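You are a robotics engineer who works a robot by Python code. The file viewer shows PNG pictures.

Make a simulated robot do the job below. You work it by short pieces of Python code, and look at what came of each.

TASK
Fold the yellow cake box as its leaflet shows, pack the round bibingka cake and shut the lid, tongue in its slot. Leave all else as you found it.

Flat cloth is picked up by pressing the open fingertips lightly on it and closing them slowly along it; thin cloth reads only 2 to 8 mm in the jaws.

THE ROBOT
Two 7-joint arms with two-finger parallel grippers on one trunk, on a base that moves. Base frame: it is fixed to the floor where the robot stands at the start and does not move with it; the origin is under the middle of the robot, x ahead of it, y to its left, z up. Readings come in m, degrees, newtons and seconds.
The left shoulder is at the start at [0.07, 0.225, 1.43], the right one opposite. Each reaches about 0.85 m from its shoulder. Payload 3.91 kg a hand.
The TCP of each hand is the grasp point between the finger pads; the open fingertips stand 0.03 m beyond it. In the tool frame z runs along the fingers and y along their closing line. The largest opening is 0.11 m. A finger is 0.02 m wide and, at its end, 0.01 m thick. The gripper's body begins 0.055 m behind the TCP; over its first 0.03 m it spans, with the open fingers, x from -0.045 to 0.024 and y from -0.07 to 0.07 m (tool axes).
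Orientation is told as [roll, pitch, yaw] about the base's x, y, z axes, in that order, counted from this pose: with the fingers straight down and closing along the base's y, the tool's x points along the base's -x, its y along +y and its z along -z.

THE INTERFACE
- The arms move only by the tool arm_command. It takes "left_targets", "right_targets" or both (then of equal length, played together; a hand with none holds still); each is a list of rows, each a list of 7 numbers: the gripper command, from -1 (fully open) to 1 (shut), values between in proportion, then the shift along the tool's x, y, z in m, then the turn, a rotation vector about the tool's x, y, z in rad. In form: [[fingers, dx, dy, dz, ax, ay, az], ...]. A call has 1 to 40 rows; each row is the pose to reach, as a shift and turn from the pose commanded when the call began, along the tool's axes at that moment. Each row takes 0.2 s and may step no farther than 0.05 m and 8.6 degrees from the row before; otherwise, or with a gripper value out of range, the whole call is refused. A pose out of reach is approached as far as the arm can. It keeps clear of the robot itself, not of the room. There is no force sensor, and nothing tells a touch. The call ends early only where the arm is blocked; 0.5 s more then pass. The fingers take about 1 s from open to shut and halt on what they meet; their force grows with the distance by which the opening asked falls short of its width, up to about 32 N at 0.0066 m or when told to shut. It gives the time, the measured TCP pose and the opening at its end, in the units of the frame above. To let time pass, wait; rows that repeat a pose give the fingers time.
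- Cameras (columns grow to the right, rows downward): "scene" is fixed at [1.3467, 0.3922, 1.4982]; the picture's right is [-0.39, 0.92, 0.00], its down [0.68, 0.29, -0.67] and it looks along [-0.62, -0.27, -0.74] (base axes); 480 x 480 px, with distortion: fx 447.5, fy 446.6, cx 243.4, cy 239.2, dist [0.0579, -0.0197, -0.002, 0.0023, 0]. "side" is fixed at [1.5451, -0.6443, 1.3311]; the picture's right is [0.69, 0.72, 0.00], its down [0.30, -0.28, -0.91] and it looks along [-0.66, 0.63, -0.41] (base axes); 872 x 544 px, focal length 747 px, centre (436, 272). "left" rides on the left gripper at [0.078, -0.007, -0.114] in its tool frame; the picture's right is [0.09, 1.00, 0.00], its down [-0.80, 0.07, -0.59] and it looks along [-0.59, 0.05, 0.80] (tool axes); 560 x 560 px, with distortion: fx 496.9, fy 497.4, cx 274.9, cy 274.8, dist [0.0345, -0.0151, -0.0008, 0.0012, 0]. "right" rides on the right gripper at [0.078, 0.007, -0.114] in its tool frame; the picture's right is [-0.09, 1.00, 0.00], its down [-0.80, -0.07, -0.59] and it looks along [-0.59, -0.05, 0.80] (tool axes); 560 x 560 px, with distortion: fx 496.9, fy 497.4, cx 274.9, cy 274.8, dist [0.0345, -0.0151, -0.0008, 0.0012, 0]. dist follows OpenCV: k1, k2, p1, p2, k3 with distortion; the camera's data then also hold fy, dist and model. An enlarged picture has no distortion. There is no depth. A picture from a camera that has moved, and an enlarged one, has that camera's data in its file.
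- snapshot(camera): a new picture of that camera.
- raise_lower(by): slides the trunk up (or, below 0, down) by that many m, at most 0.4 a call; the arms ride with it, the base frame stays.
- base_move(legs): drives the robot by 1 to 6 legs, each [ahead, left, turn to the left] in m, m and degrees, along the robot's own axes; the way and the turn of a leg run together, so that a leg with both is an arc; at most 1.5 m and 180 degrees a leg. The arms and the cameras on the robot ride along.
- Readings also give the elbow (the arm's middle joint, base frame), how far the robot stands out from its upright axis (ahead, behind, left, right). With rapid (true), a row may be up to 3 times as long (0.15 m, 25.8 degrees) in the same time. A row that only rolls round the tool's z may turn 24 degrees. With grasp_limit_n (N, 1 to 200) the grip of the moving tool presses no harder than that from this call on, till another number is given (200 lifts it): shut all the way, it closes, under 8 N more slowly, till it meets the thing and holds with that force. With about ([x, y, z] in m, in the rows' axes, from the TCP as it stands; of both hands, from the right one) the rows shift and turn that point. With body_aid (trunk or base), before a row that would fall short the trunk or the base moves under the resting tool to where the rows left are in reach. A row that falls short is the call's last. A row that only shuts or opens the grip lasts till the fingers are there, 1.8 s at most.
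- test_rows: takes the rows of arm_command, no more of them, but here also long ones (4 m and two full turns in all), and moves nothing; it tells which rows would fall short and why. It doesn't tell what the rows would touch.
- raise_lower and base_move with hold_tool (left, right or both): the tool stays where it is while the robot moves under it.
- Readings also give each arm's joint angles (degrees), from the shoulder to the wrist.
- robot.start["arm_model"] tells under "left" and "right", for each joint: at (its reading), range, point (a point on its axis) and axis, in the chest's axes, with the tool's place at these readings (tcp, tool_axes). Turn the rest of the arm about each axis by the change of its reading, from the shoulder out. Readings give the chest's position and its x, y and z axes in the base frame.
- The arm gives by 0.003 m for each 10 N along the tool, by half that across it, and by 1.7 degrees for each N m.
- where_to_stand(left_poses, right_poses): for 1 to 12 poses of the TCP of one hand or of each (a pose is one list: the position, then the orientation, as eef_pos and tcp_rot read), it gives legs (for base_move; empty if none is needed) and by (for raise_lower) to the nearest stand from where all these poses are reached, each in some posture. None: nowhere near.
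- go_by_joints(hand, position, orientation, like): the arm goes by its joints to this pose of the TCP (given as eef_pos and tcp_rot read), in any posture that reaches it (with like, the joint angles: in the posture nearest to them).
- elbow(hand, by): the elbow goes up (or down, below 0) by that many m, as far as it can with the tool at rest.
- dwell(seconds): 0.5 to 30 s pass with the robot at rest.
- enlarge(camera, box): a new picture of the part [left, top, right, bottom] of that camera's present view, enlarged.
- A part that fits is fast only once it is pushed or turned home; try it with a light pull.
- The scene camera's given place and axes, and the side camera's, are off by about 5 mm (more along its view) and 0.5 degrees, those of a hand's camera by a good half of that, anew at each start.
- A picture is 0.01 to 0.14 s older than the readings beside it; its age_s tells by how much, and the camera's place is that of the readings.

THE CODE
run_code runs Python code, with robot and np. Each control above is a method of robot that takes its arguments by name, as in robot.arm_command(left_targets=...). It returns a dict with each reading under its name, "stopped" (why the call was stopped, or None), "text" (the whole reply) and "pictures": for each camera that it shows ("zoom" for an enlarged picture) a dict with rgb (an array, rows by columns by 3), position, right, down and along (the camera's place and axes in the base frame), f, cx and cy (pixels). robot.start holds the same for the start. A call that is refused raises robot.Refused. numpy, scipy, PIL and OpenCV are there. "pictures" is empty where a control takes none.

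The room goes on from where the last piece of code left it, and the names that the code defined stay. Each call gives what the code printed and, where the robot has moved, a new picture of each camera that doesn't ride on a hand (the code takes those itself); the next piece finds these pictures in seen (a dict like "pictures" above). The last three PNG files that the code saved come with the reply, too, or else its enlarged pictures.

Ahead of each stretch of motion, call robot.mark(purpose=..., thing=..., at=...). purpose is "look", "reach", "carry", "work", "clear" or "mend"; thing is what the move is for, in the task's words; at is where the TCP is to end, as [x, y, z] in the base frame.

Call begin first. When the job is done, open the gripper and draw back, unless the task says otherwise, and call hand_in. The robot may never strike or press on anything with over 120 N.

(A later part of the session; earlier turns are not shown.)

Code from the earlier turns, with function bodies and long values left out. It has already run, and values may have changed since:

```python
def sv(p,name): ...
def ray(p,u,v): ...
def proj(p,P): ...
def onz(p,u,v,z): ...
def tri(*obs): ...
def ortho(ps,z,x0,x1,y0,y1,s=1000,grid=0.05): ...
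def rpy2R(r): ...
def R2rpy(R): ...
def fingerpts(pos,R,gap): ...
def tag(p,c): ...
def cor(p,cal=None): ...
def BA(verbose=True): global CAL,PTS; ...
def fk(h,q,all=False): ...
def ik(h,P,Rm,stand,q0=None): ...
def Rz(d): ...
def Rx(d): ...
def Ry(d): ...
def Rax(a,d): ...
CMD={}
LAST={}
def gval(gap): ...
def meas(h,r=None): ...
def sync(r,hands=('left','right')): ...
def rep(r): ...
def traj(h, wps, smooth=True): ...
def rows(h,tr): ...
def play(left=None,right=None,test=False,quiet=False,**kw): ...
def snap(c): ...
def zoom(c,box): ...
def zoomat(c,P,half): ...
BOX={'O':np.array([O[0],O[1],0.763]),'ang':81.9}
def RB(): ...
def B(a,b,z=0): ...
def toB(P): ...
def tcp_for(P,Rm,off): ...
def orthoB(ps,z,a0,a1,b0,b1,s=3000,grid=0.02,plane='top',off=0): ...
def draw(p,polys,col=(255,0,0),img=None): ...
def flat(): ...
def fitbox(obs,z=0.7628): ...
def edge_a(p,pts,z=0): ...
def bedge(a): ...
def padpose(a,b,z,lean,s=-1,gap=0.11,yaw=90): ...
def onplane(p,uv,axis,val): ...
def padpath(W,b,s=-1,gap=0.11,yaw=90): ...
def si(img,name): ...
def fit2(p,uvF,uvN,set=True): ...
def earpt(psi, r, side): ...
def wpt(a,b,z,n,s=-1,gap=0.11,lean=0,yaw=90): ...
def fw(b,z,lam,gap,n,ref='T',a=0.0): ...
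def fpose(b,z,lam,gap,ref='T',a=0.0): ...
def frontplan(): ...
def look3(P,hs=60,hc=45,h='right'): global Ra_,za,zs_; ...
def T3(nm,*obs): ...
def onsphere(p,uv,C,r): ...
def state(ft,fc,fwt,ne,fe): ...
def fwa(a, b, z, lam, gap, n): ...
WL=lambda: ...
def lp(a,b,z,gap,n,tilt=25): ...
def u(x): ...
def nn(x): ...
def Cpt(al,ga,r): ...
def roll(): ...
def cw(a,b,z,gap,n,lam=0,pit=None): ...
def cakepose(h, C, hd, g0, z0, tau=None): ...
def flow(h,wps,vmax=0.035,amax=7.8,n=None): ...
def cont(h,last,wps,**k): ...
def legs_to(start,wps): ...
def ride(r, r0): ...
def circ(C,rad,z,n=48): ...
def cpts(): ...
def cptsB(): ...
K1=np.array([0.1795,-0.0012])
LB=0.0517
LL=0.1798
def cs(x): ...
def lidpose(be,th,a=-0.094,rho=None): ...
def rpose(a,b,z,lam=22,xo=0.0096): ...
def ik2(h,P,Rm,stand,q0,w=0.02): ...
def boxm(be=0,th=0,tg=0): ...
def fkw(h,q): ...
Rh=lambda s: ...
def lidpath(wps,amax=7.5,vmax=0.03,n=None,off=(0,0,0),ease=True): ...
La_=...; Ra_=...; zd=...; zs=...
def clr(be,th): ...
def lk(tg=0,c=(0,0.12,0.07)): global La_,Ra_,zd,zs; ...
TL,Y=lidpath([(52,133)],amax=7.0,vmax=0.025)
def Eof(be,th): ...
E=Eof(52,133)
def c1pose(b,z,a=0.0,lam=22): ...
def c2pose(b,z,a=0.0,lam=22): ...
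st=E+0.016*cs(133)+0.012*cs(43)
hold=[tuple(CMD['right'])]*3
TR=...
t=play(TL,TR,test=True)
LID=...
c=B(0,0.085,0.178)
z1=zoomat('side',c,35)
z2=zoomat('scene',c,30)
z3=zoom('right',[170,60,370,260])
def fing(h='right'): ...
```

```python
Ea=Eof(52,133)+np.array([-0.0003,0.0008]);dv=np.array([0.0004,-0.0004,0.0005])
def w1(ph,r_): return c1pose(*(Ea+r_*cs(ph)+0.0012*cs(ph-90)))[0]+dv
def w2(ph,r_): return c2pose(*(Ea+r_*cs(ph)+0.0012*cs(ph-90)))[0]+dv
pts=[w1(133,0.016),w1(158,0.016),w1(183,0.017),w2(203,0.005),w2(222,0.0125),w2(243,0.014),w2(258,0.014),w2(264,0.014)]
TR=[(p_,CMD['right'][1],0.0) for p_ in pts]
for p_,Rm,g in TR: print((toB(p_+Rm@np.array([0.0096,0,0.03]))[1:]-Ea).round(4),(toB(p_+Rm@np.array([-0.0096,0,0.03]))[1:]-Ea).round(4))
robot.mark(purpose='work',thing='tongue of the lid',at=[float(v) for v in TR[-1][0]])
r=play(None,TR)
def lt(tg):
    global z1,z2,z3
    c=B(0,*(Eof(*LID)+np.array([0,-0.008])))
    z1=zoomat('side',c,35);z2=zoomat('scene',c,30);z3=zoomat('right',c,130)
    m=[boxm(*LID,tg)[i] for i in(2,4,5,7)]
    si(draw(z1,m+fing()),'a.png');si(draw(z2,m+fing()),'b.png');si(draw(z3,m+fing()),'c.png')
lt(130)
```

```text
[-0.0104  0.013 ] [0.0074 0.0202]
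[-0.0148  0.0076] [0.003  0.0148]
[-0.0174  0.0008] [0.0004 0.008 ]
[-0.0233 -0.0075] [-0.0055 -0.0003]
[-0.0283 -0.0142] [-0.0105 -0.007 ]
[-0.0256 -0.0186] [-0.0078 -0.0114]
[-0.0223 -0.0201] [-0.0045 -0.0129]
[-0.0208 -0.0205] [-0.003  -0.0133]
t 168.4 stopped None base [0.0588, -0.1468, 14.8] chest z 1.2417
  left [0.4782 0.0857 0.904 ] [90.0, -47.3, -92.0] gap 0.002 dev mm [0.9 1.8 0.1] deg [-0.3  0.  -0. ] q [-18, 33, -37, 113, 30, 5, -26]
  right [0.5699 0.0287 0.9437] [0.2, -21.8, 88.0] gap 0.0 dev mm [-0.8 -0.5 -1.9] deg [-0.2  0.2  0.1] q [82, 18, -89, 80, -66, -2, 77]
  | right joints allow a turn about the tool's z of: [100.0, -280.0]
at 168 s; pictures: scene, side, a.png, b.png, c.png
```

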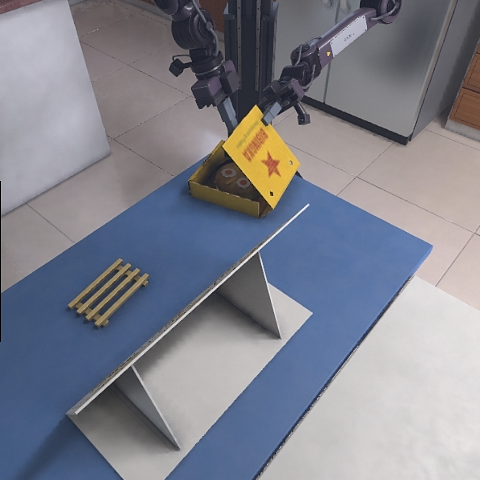

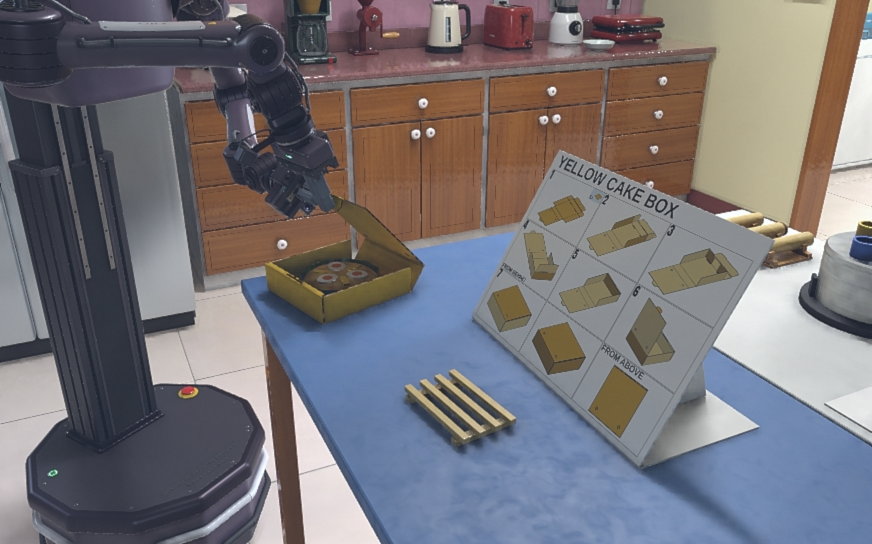

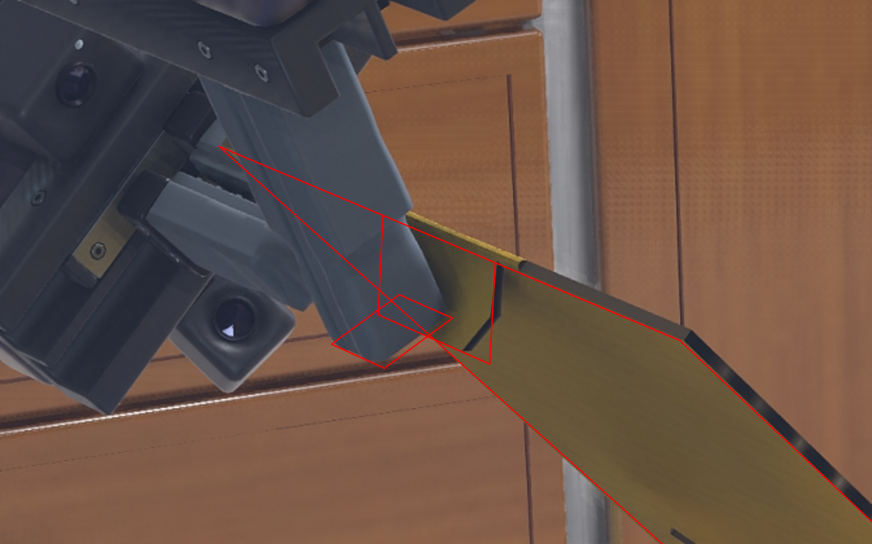

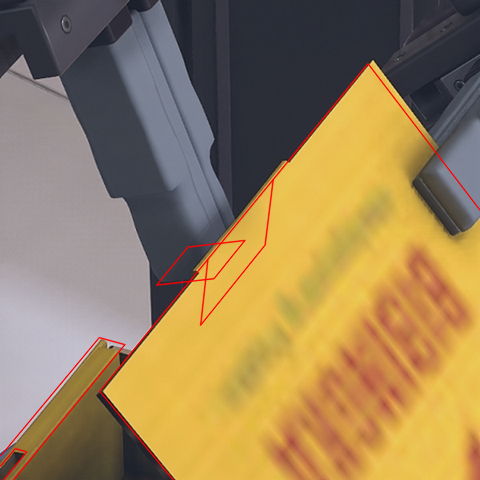

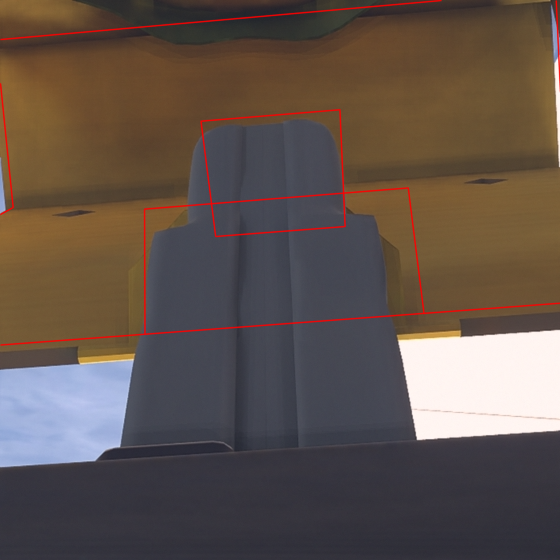

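```python
c=B(0.01,0.089,0.162)
z1=zoomat('side',c,45);
z1b=zoomat('side',c,18);sv(z1b,'a.png')
z3=zoom('right',[180,120,380,320]);sv(z3,'b.png')
Ra_=snap('right');si(draw(Ra_,boxm(*LID,130)),'c.png')
```

```text
at 168 s; pictures: a.png, b.png, c.png
```

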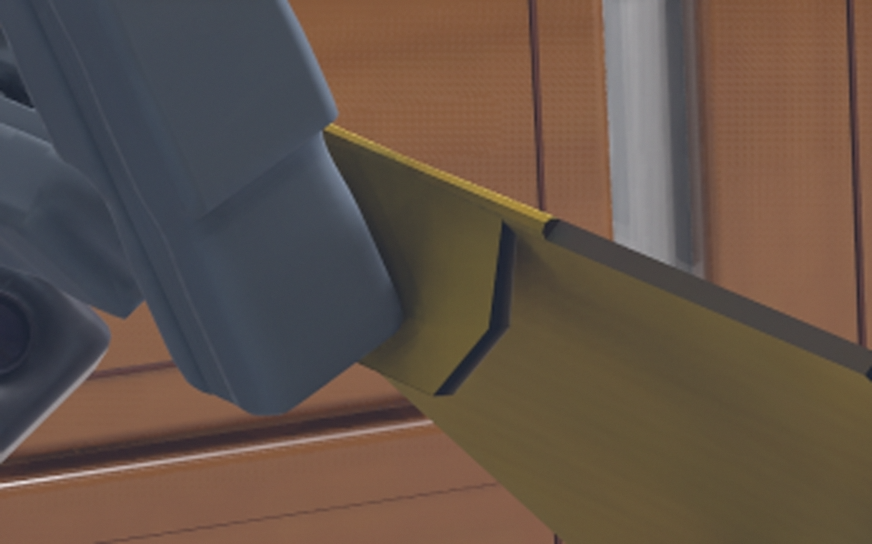

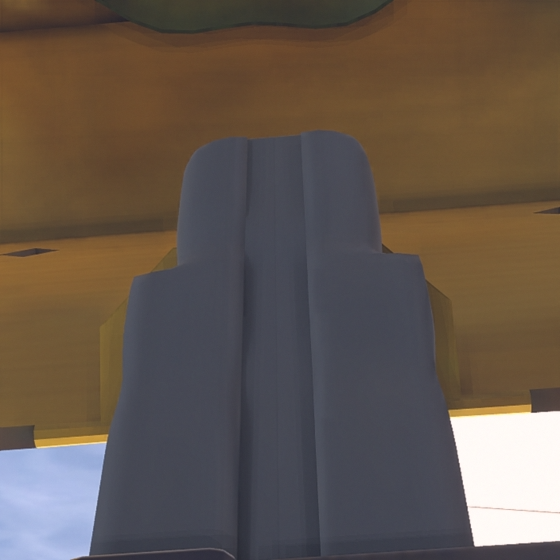

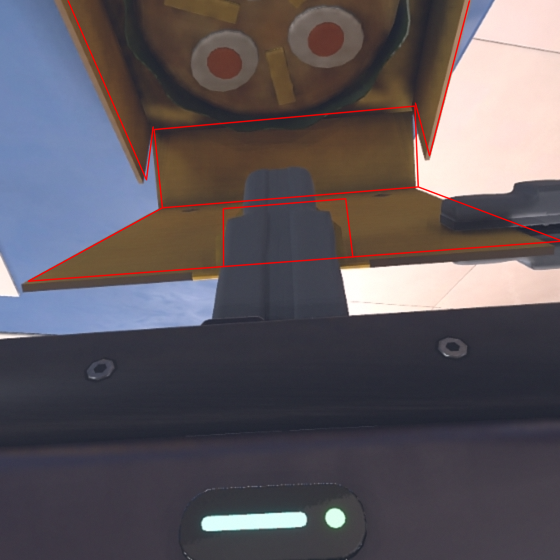

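```python
A1=onplane(z1b,(502,220),0,0.023);A2=onplane(z1b,(489,326),0,0.023);A3=onplane(z1b,(436,394),0,0.014)
print(A1,A2,A3,np.degrees(np.arctan2(*(A2-A1)[:0:-1]))%360-133,np.degrees(np.arctan2(*(A3-A1)[:0:-1]))%360-133)
T3('shoulder far',(z1b,(489,326)),(z3,(100,328)))
T3('root far',(z1b,(502,220)),(z3,(100,421)))
T3('cyl end',(z1b,(548,224)),(z3,(35,443)))
```

```text
[0.023 0.088 0.172] [0.023  0.0856 0.1605] [0.014  0.0843 0.1505] 125.35632515986458 127.22687981349884
shoulder far [0.0232 0.0858 0.1609] [0.0004, 0.0004]
root far [0.0233 0.088  0.1725] [0.0004, 0.0004]
cyl end [0.031  0.0888 0.1741] [0.0006, 0.0006]
at 168 s; pictures: none, as the robot has not moved
```

```python
p0=CMD['right'][0];Rr=CMD['right'][1]
push=[(p0+RB()@np.array([0,0.0022,0.0]),Rr,0.0)]*2
sv_=CMD['right'];CMD['right']=list(push[-1])
TR=push+flow('right',[(c2pose(0.05,0.148)[0],None,0.005,3),(c2pose(-0.006,0.095)[0],None,0.05,5),(c2pose(-0.012,0.041)[0],None,0.07,4)],vmax=0.032)
CMD['right']=sv_
for p_,Rm,g in TR: print(toB(p_+Rm@np.array([0.0096,0,0.03])).round(3),toB(p_+Rm@np.array([-0.0096,0,0.03])).round(3),round(g,3))
t=play(None,TR,test=True)
if 'every row' in t['text']:
    robot.mark(purpose='reach',thing='front wall of the cake box',at=[float(v) for v in TR[-1][0]])
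    r=play(None,TR)
    z1b=zoomat('side',B(0.01,0.085,0.162),22);sv(z1b,'a.png')
    Ra_=snap('right');si(draw(Ra_,boxm(*LID,88)[:5]),'b.png')
    zs=zoomat('scene',B(0,0.1,0.07),75);si(draw(zs,boxm(*LID,88)),'c.png')
```

```text
[0.    0.07  0.151] [0.    0.088 0.159] 0.0
[0.    0.07  0.151] [0.    0.088 0.159] 0.0
[0.    0.056 0.148] [0.    0.073 0.156] 0.001
[-0.    0.03  0.14] [-0.     0.048  0.147] 0.006
[-0.     0.003  0.123] [-0.     0.021  0.13 ] 0.021
[-0.    -0.019  0.099] [-0.    -0.001  0.106] 0.043
[-0.    -0.027  0.068] [-0.    -0.009  0.075] 0.059
[-0.    -0.029  0.045] [-0.    -0.011  0.052] 0.067
[ 0.    -0.03   0.034] [ 0.    -0.012  0.041] 0.07
TEST every row is in reach
t 170.7 stopped None base [0.0588, -0.1468, 14.8] chest z 1.2373
  left [0.4782 0.0832 0.9051] [90.0, -47.1, -92.2] gap 0.002 dev mm [ 0.9 -0.7  1.2] deg [-0.1  0.  -0.2] q [-18, 33, -37, 113, 30, 4, -26]
  right [ 0.5676 -0.0683  0.8281] [0.3, -21.8, 87.9] gap 0.0699 dev mm [ 0.8 -0.2  0.1] deg [-0.2  0.3  0. ] q [72, 32, -96, 86, -53, -5, 66]
  | right joints allow a turn about the tool's z of: [120.0, -260.0]
at 171 s; pictures: scene, side, a.png, b.png, c.png
```

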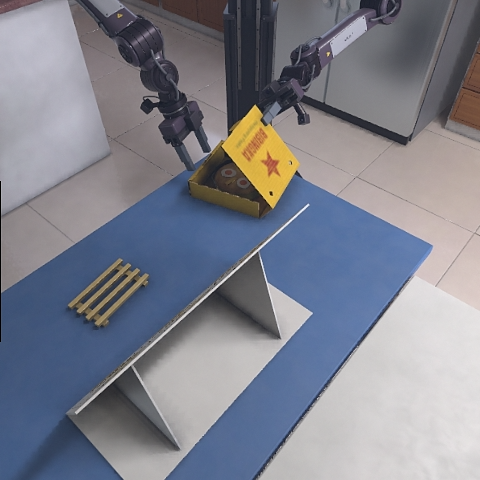

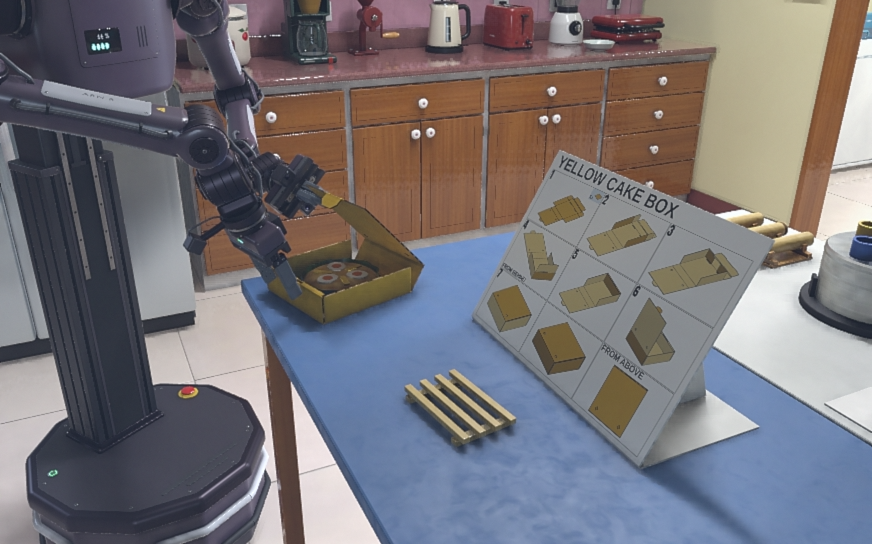

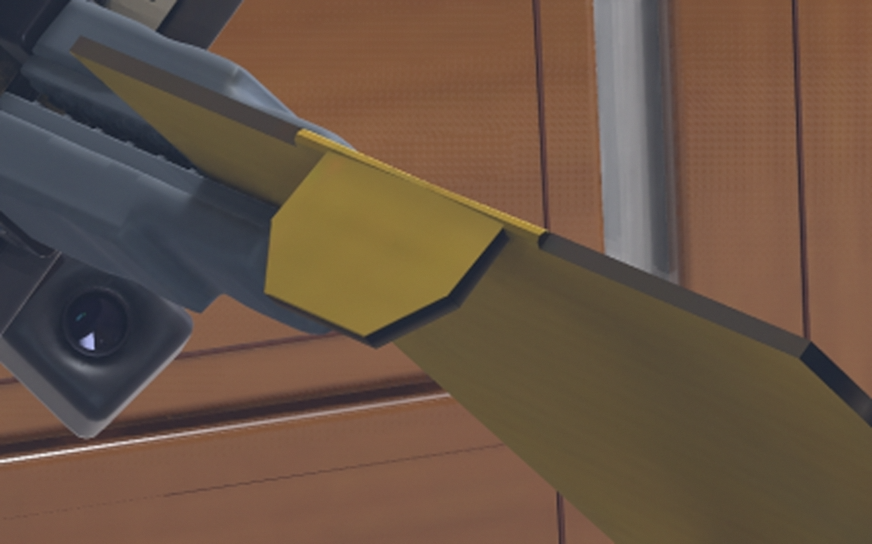

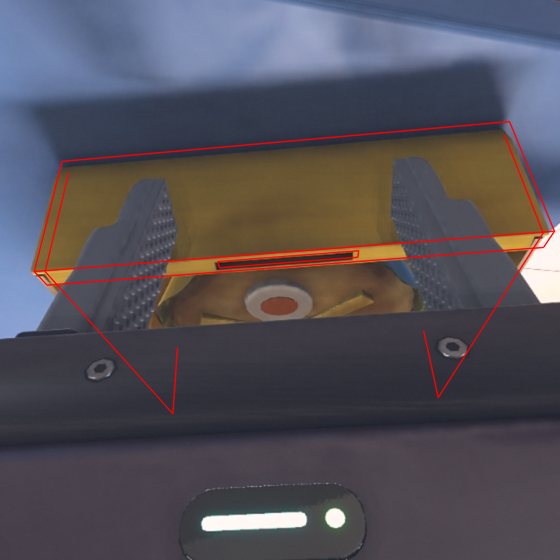

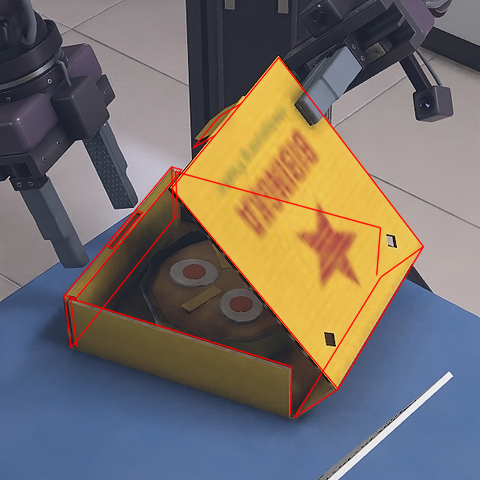

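```python
a0=0.0020
Q=[onplane(z1b,uv,0,a_+a0) for uv,a_ in[((502,227),0.021),((447,294),0.021),((367,336),0.012),((327,151),-0.021),((273,218),-0.021),((266,290),-0.012)]]
for q in Q: print(q)
for i,j in[(0,1),(0,2),(3,4),(3,5)]: print(round(np.degrees(np.arctan2(*(Q[j]-Q[i])[:0:-1]))%360-133,1),np.linalg.norm((Q[j]-Q[i])[1:]).round(4))
z3=zoom('right',[190,170,390,370]);si(draw(z3,boxm()[2:5]),'a.png')
z4=zoom('right',[0,100,560,330]);sv(z4,'b.png')
zd=zoomat('side',B(0,0.06,0.03),60);si(draw(zd,boxm(*LID,88)),'c.png')
```

```text
[0.023  0.086  0.1728]
[0.023  0.0768 0.1655]
[0.014  0.0697 0.1589]
[-0.019   0.0865  0.1729]
[-0.019   0.0772  0.1654]
[-0.01    0.0697  0.1591]
85.2 0.0118
87.5 0.0215
86.1 0.012
86.3 0.0218
at 171 s; pictures: a.png, b.png, c.png
```

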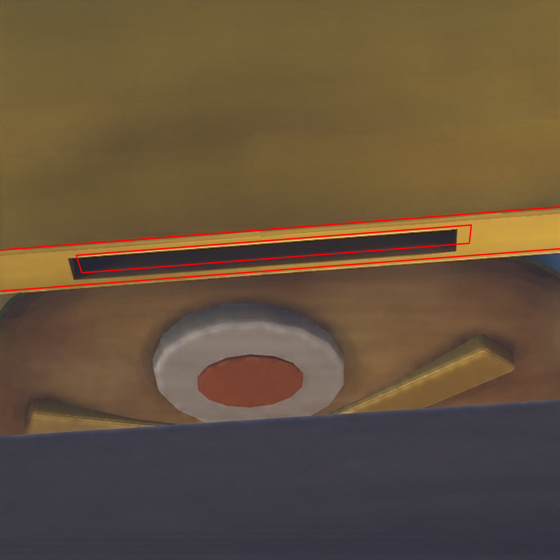

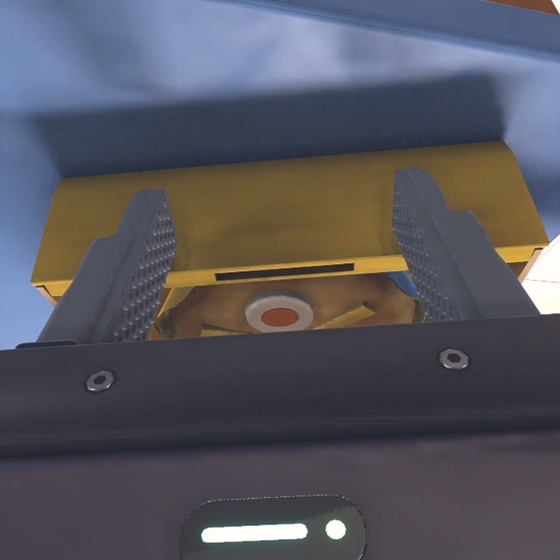

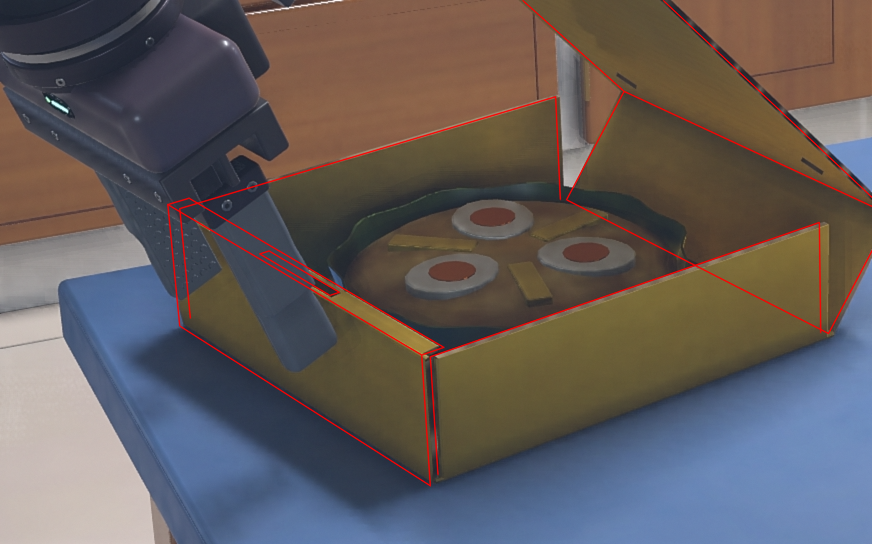

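```python
S=[onplane(z3,uv,2,0.049) for uv in[(69,259),(456,229),(457,251),(73,279)]]
print(np.array(S),np.mean(S,0))
pl,Rl_=meas('left',LAST['r'])
def bodyl(hy):
    o=[]
    for z in(-0.055,-0.085):
        o.append([pl+Rl_@np.array([x,y,z]) for x,y in[(-0.045,-hy),(0.024,-hy),(0.024,hy),(-0.045,hy),(-0.045,-hy)]])
    return o
c=pl+Rl_@np.array([0,0,-0.06])
z1=zoomat('side',c,50);z2=zoomat('scene',c,45)
si(draw(z1,bodyl(0.07),(0,255,0),draw(z1,bodyl(0.055))),'a.png');si(draw(z2,bodyl(0.07),(0,255,0),draw(z2,bodyl(0.055))),'b.png')
```

```text
[[ 0.025  -0.001   0.049 ]
 [-0.0223 -0.0011  0.049 ]
 [-0.0226  0.0038  0.049 ]
 [ 0.0253  0.0036  0.049 ]] [0.0013 0.0013 0.049 ]
at 171 s; pictures: a.png, b.png
```

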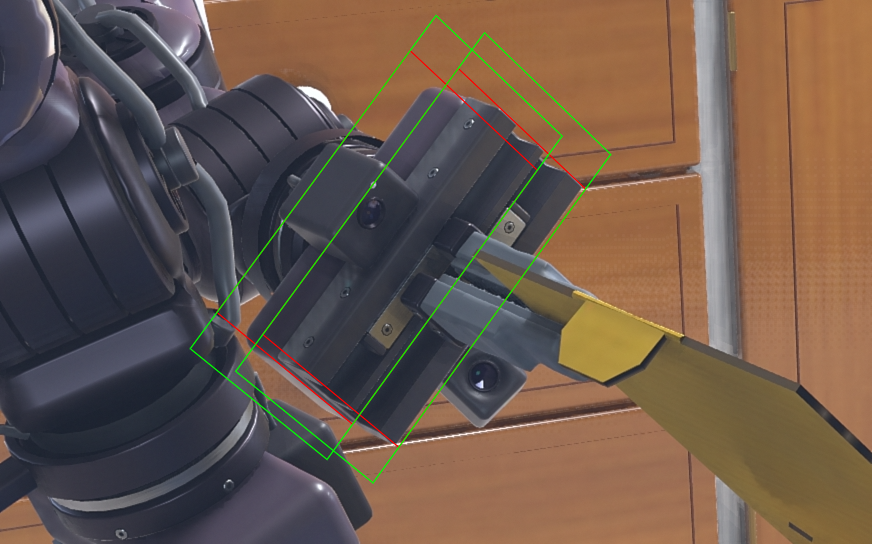

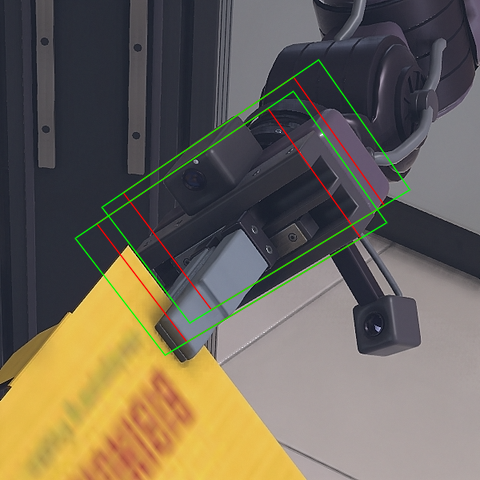

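```python
BOX['O']=B(0.0013,0.0011,0)
pl,Rl_=meas('left',LAST['r'])
TIP=Rl_.T@(B(0.0007,0.0694,0.1581)-pl);print(TIP)
AL=-0.0955;RHO=0.1386
TL,Y=lidpath([(70,151),(83,166),(86.2,171.0)],amax=6.5,vmax=0.02)
for (p_,Rm,g),y in zip(TL,Y): print(y.round(1),toB(p_+Rm@TIP).round(4),round(clr(*y)*1000,1))
Pr=c2pose(-0.0040,0.041)[0]+np.array([-0.0005,0.0003,0])
TR=traj('right',[(Pr,None,None,3)])
t=play(TL,TR,test=True)
if 'every row' in t['text']:
    robot.mark(purpose='work',thing='lid of the cake box',at=[float(v) for v in TL[-1][0]])
    r=play(TL,TR);LID=[86.2,171.0]
    def ls():
        global z1,z2,z3,z4
        pl,Rl_=meas('left',LAST['r']);print('tip',toB(pl+Rl_@TIP))
        tp=[[pl+Rl_@(TIP+np.array([0,0,s*0.012])) for s in(1,-1)]]
        z1=zoomat('side',B(0,0.03,0.045),45);z3=zoom('right',[190,170,390,370]);z2=zoomat('scene',B(0,0.08,0.04),65)
        si(draw(z1,[boxm()[4]]+tp),'a.png');si(draw(z3,[boxm()[4]]+tp),'b.png');si(draw(z2,boxm(*LID,86)[:6]),'c.png')
    ls()
```

```text
[-0.0423 -0.0223  0.096 ]
[ 54.9 135.7] [0.0005 0.0642 0.1515] 17.8
[ 60.1 140.8] [0.0005 0.051  0.1408] 14.8
[ 65.9 146.7] [0.0005 0.0372 0.1267] 11.6
[ 71.5 152.7] [0.0005 0.0249 0.1111] 8.9
[ 76.9 158.5] [0.0005 0.0146 0.0946] 6.7
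[ 81.9 164.5] [0.0005 0.0065 0.0767] 4.9
[ 85.  168.9] [0.0005 0.0022 0.0631] 4.0
[ 86.2 171. ] [0.0005 0.0007 0.0566] 3.6
TEST every row is in reach
t 173.6 stopped None base [0.0588, -0.1468, 14.8] chest z 1.2373
  left [0.4779 0.0139 0.8349] [89.9, -9.2, -91.9] gap 0.002 dev mm [ 2.4 -0.5  0. ] deg [-0.2  0.1  0.1] q [-12, 23, -51, 97, 39, 12, -65]
  right [ 0.5664 -0.0576  0.8257] [0.4, -21.8, 88.0] gap 0.0699 dev mm [-1.6  1.2 -2.3] deg [-0.2  0.4  0.1] q [72, 30, -96, 85, -53, -6, 66]
  | left joints allow a turn about the tool's z of: [120.0, -210.0]
  | right joints allow a turn about the tool's z of: [120.0, -270.0]
tip [0.003  0.0004 0.0567]
at 174 s; pictures: scene, side, a.png, b.png, c.png
```

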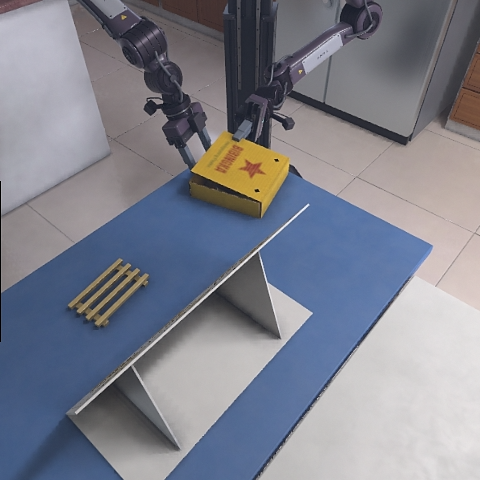

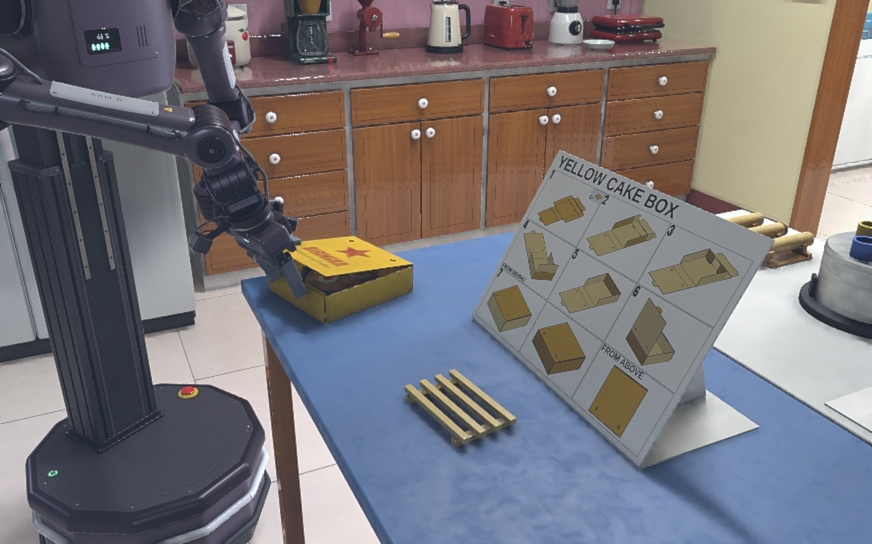

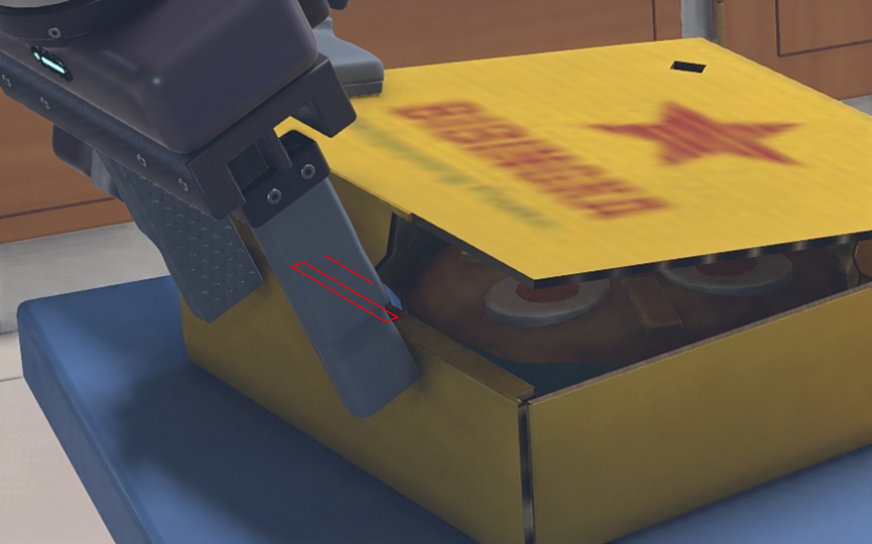

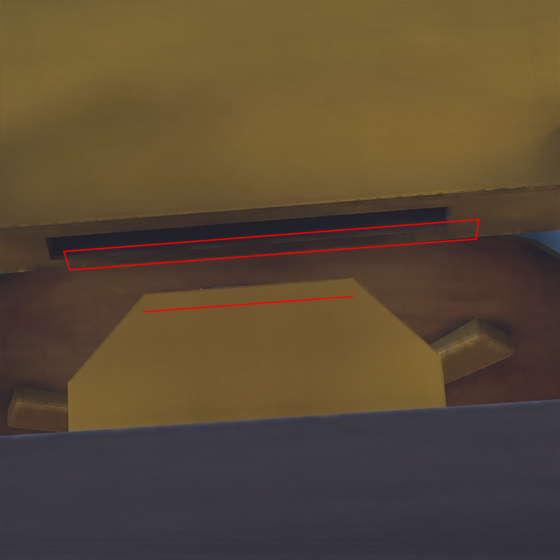

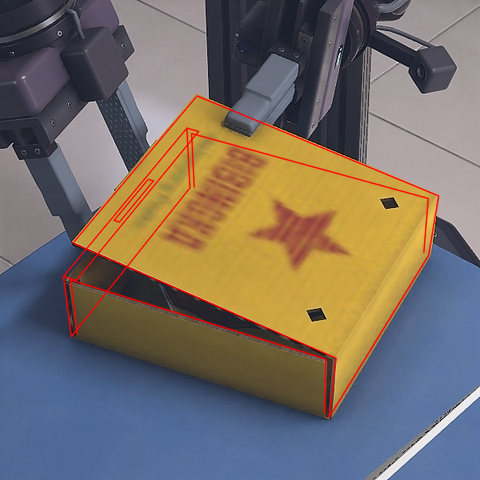

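```python
z1=zoomat('side',B(0.045,0.005,0.055),22);sv(z1,'a.png')
z2=zoomat('scene',B(0.06,0.005,0.055),25);sv(z2,'c.png')
Ra_=snap('right');si(draw(Ra_,boxm()[2:5]),'b.png')
```

```text
at 174 s; pictures: a.png, c.png, b.png
```

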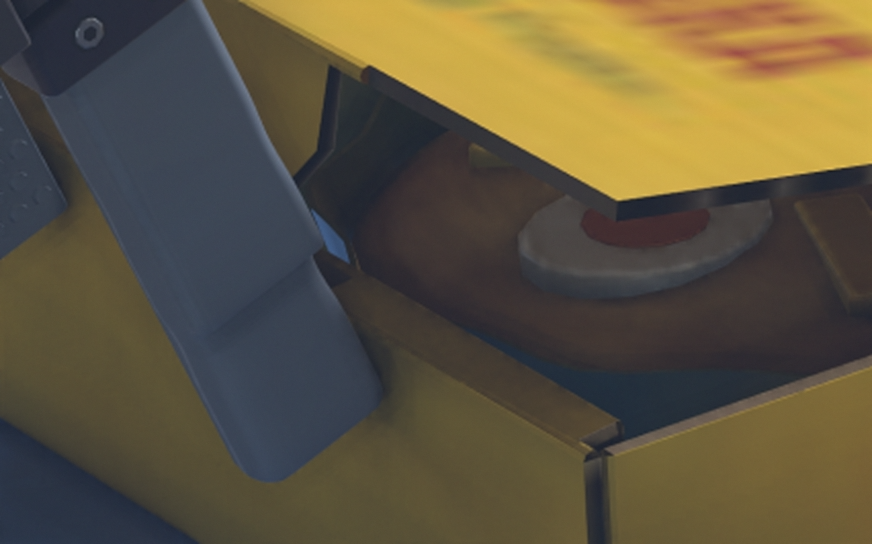

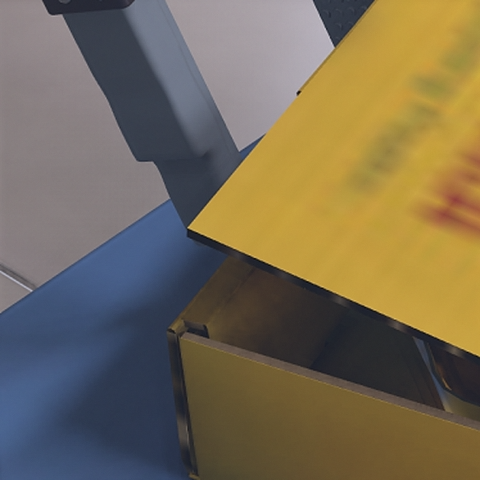

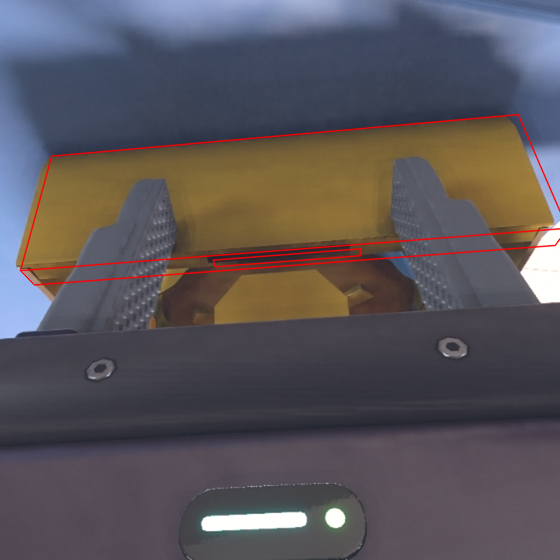

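```python
a0=0.003
s1=onplane(z1,(333,287),0,0.024+a0);s2=onplane(z1,(360,275),0,0.024+a0);print('slot end',s1,s2)
t1=onplane(z1,(331,66),0,0.021+a0);t2=onplane(z1,(318,150),0,0.021+a0);d_=(t2-t1)/np.linalg.norm(t2-t1);print('tongue outer',t1,t2,'tip',t1+d_*0.0217,np.degrees(np.arctan2(d_[2],d_[1]))%360)
print('wall corner',onplane(z1,(583,446),0,0.0855+a0),onplane(z1,(617,424),0,0.0855+a0))
T3('slot far front',(z1,(333,287)),(z3,(46,238)));T3('slot far rear',(z1,(360,275)),(z3,(50,260)));T3('shoulder',(z1,(318,150)),(z3,(68,381)))
for uv in[(143,294),(353,278)]: print(onplane(z3,uv,1,-0.001),onplane(z3,uv,2,0.0567))
for uv in[(46,238),(447,206),(448,222),(50,260)]: print(onplane(z3,uv,2,0.049),onplane(z3,uv,2,0.048))
```

```text
slot end [ 0.027  -0.0006  0.0495] [0.027  0.0036 0.05  ]
tongue outer [0.024  0.0034 0.0794] [0.024  0.0005 0.0681] tip [ 0.024  -0.002   0.0584] 255.49131766058787
wall corner [ 0.0885 -0.0022  0.0492] [0.0885 0.0031 0.0507]
slot far front [ 0.026  -0.0007  0.0479] [0.0013, 0.0013]
slot far rear [0.0263 0.0033 0.0484] [0.0014, 0.0014]
shoulder [0.0231 0.0005 0.0664] [0.0013, 0.0013]
[ 0.0148 -0.001   0.0552] [ 0.0145 -0.0034  0.0567]
[-0.0091 -0.001   0.0552] [-0.009  -0.0034  0.0567]
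[ 0.0255 -0.0047  0.049 ] [ 0.0258 -0.0033  0.048 ]
[-0.0203 -0.0049  0.049 ] [-0.0205 -0.0035  0.048 ]
[-0.0206 -0.0017  0.049 ] [-0.0208 -0.0002  0.048 ]
[ 0.0259 -0.0001  0.049 ] [0.0262 0.0014 0.048 ]
at 174 s; pictures: none, as the robot has not moved
```

```python
AL=-0.0965
TL=[(*lidpose(be,th,a=AL),0.0) for be,th in[(84.6,171.5),(83.8,172.5),(83.7,173.5),(83.7,174.2)]]
for p_,Rm,g in TL: print(toB(p_+Rm@TIP).round(4))
r=play(TL,None);LID=[83.7,174.2];ls()
```

```text
[-0.0005  0.0021  0.0549]
[-0.0005  0.0028  0.0517]
[-0.0005  0.0029  0.0485]
[-0.0005  0.0029  0.0463]
t 175.3 stopped None base [0.0588, -0.1468, 14.8] chest z 1.2373
  left [0.4753 0.0154 0.826 ] [90.0, -6.0, -91.9] gap 0.002 dev mm [ 0.8 -0.3 -1. ] deg [-0.2  0.   0.1] q [-11, 23, -52, 95, 40, 13, -67]
  right [ 0.5664 -0.0572  0.8257] [0.3, -21.9, 88.0] gap 0.0699 dev mm [-1.6  1.6 -2.3] deg [-0.1  0.3  0.1] q [72, 30, -96, 85, -53, -6, 66]
  | left joints allow a turn about the tool's z of: [120.0, -210.0]
tip [0.0004 0.0028 0.0454]
at 175 s; pictures: scene, side, a.png, b.png, c.png
```

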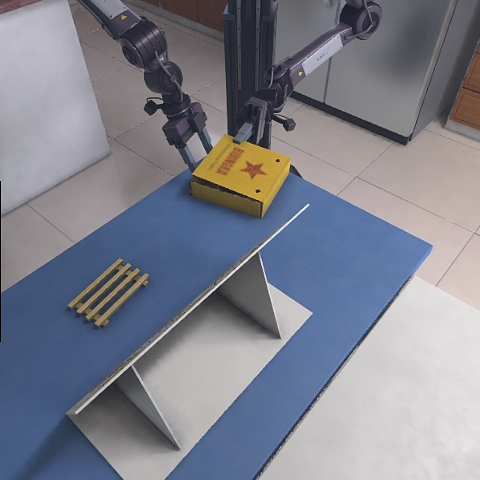

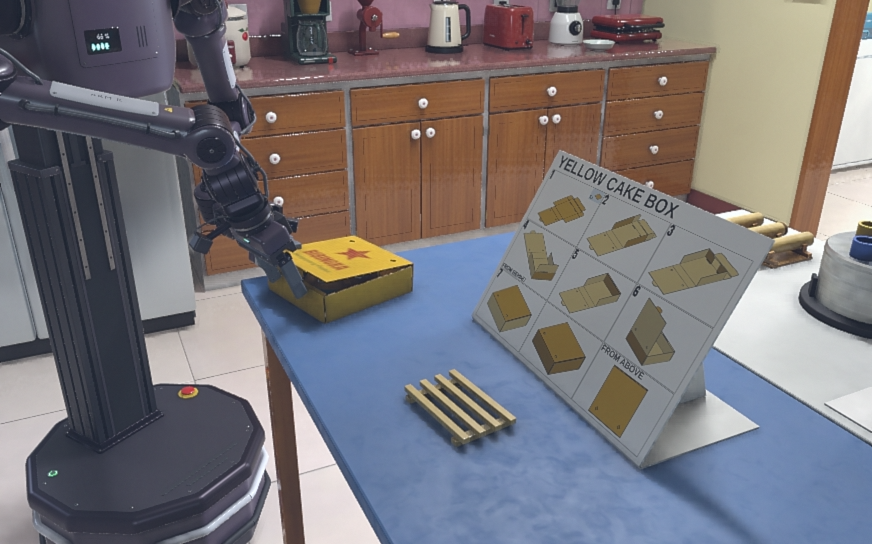

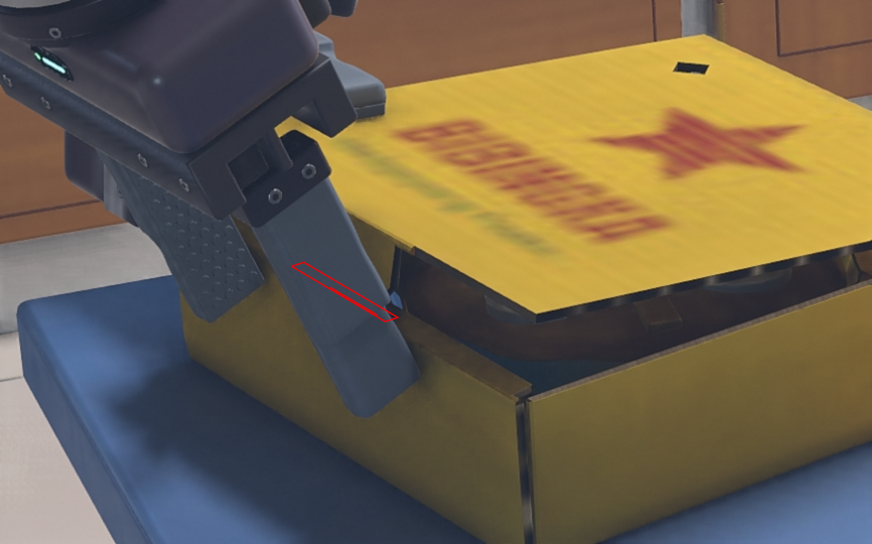

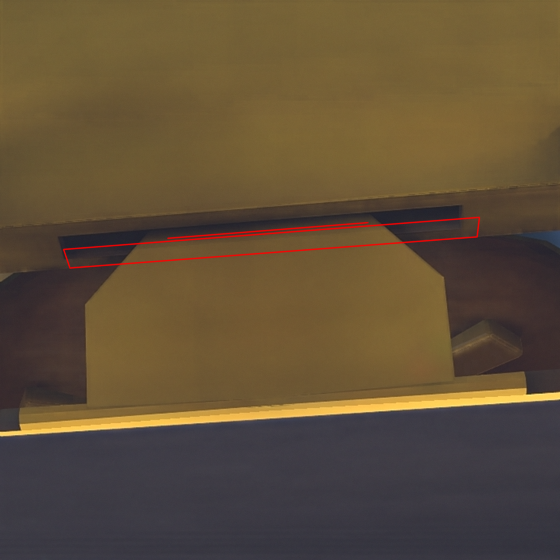

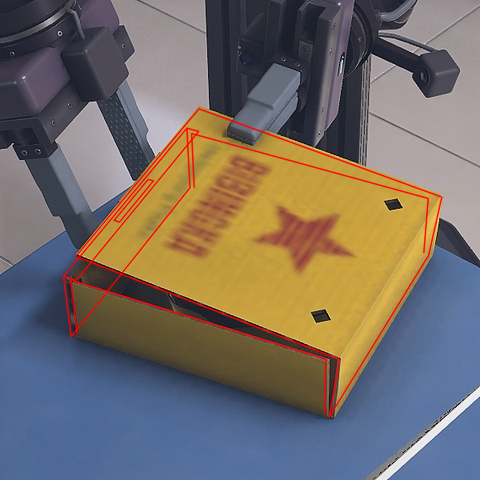

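```python
def br(im,g=2.2): return np.clip(im.astype(float)*g,0,255).astype(np.uint8)
z3=zoom('right',[200,215,295,310]);z4=zoom('right',[280,205,375,300])
si(np.hstack([br(z3['rgb']),br(z4['rgb'])]),'a.png')
z1=zoomat('side',B(0.03,0.005,0.055),18);si(br(z1['rgb'],1.8),'b.png')
z2=zoomat('scene',B(-0.085,0.04,0.055),25);La_=snap('left');si(np.hstack([La_['rgb'],np.pad(z2['rgb'],((0,80),(0,0),(0,0)))]),'c.png')
```

```text
at 175 s; pictures: a.png, b.png, c.png
```

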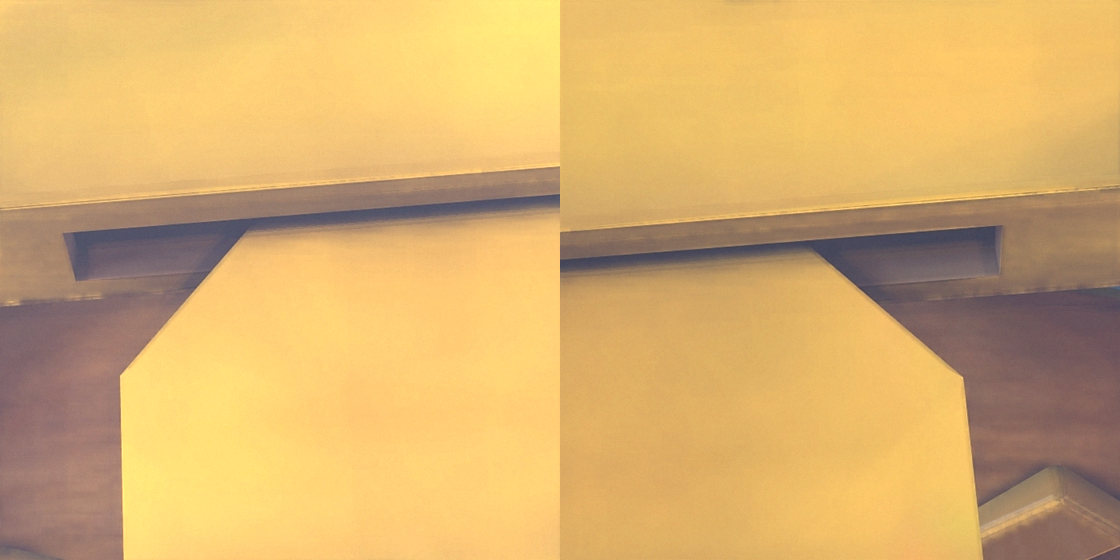

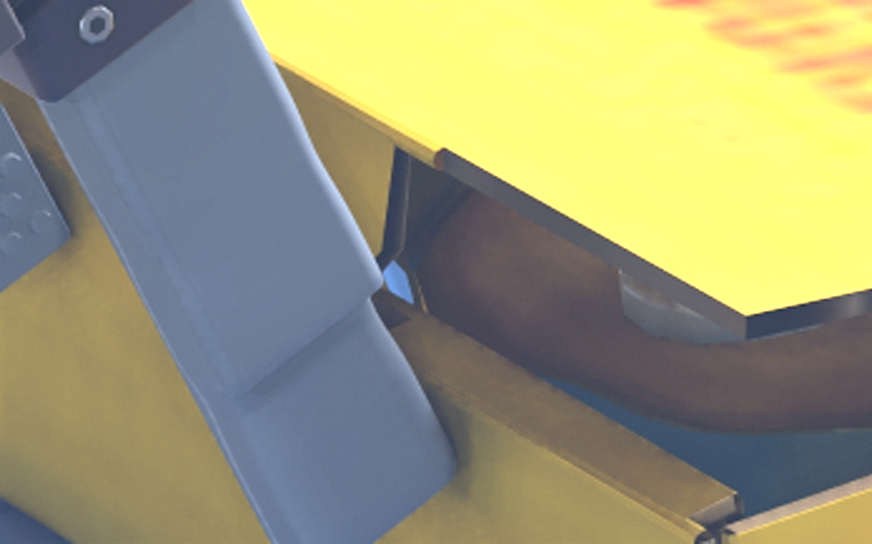

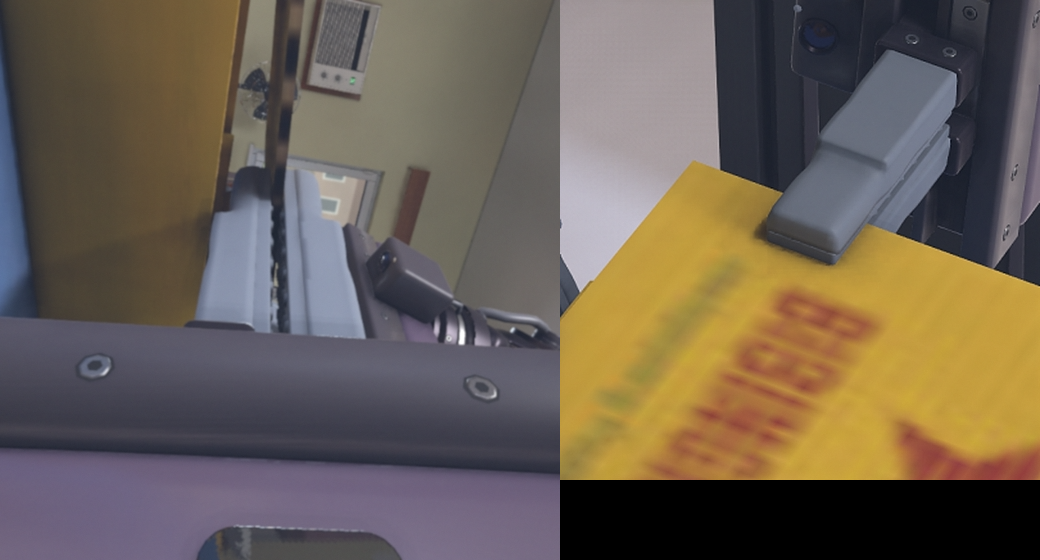

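```python
TL=[(*lidpose(be,th,a=AL),0.0) for be,th in[(84.6,175.0),(85.6,175.9),(86.0,176.1)]]
for p_,Rm,g in TL: print(toB(p_+Rm@TIP).round(4))
r=play(TL,None);LID=[86.0,176.1]
z1=zoomat('side',B(0,0.03,0.045),45);z3=zoom('right',[190,170,390,370]);La_=snap('left');z4=zoom('left',[170,110,350,290])
sv(z1,'a.png');si(np.hstack([br(z3['rgb'],1.6),br(z4['rgb'],1.4)]),'b.png')
```

```text
[-0.0005  0.0022  0.0438]
[-0.0005  0.0014  0.041 ]
[-0.0005  0.0011  0.0404]
t 176.3 stopped None base [0.0588, -0.1468, 14.8] chest z 1.2372
  left [0.4758 0.014  0.8229] [90.1, -4.0, -91.9] gap 0.002 dev mm [1.4 0.8 0.3] deg [-0.1 -0.1  0.1] q [-11, 23, -52, 94, 40, 13, -69]
  right [ 0.5665 -0.0593  0.8263] [0.3, -21.9, 88.0] gap 0.0699 dev mm [-1.5 -0.5 -1.7] deg [-0.1  0.3  0.1] q [72, 30, -96, 85, -53, -6, 66]
  | left joints allow a turn about the tool's z of: [120.0, -210.0]
at 176 s; pictures: scene, side, a.png, b.png
```

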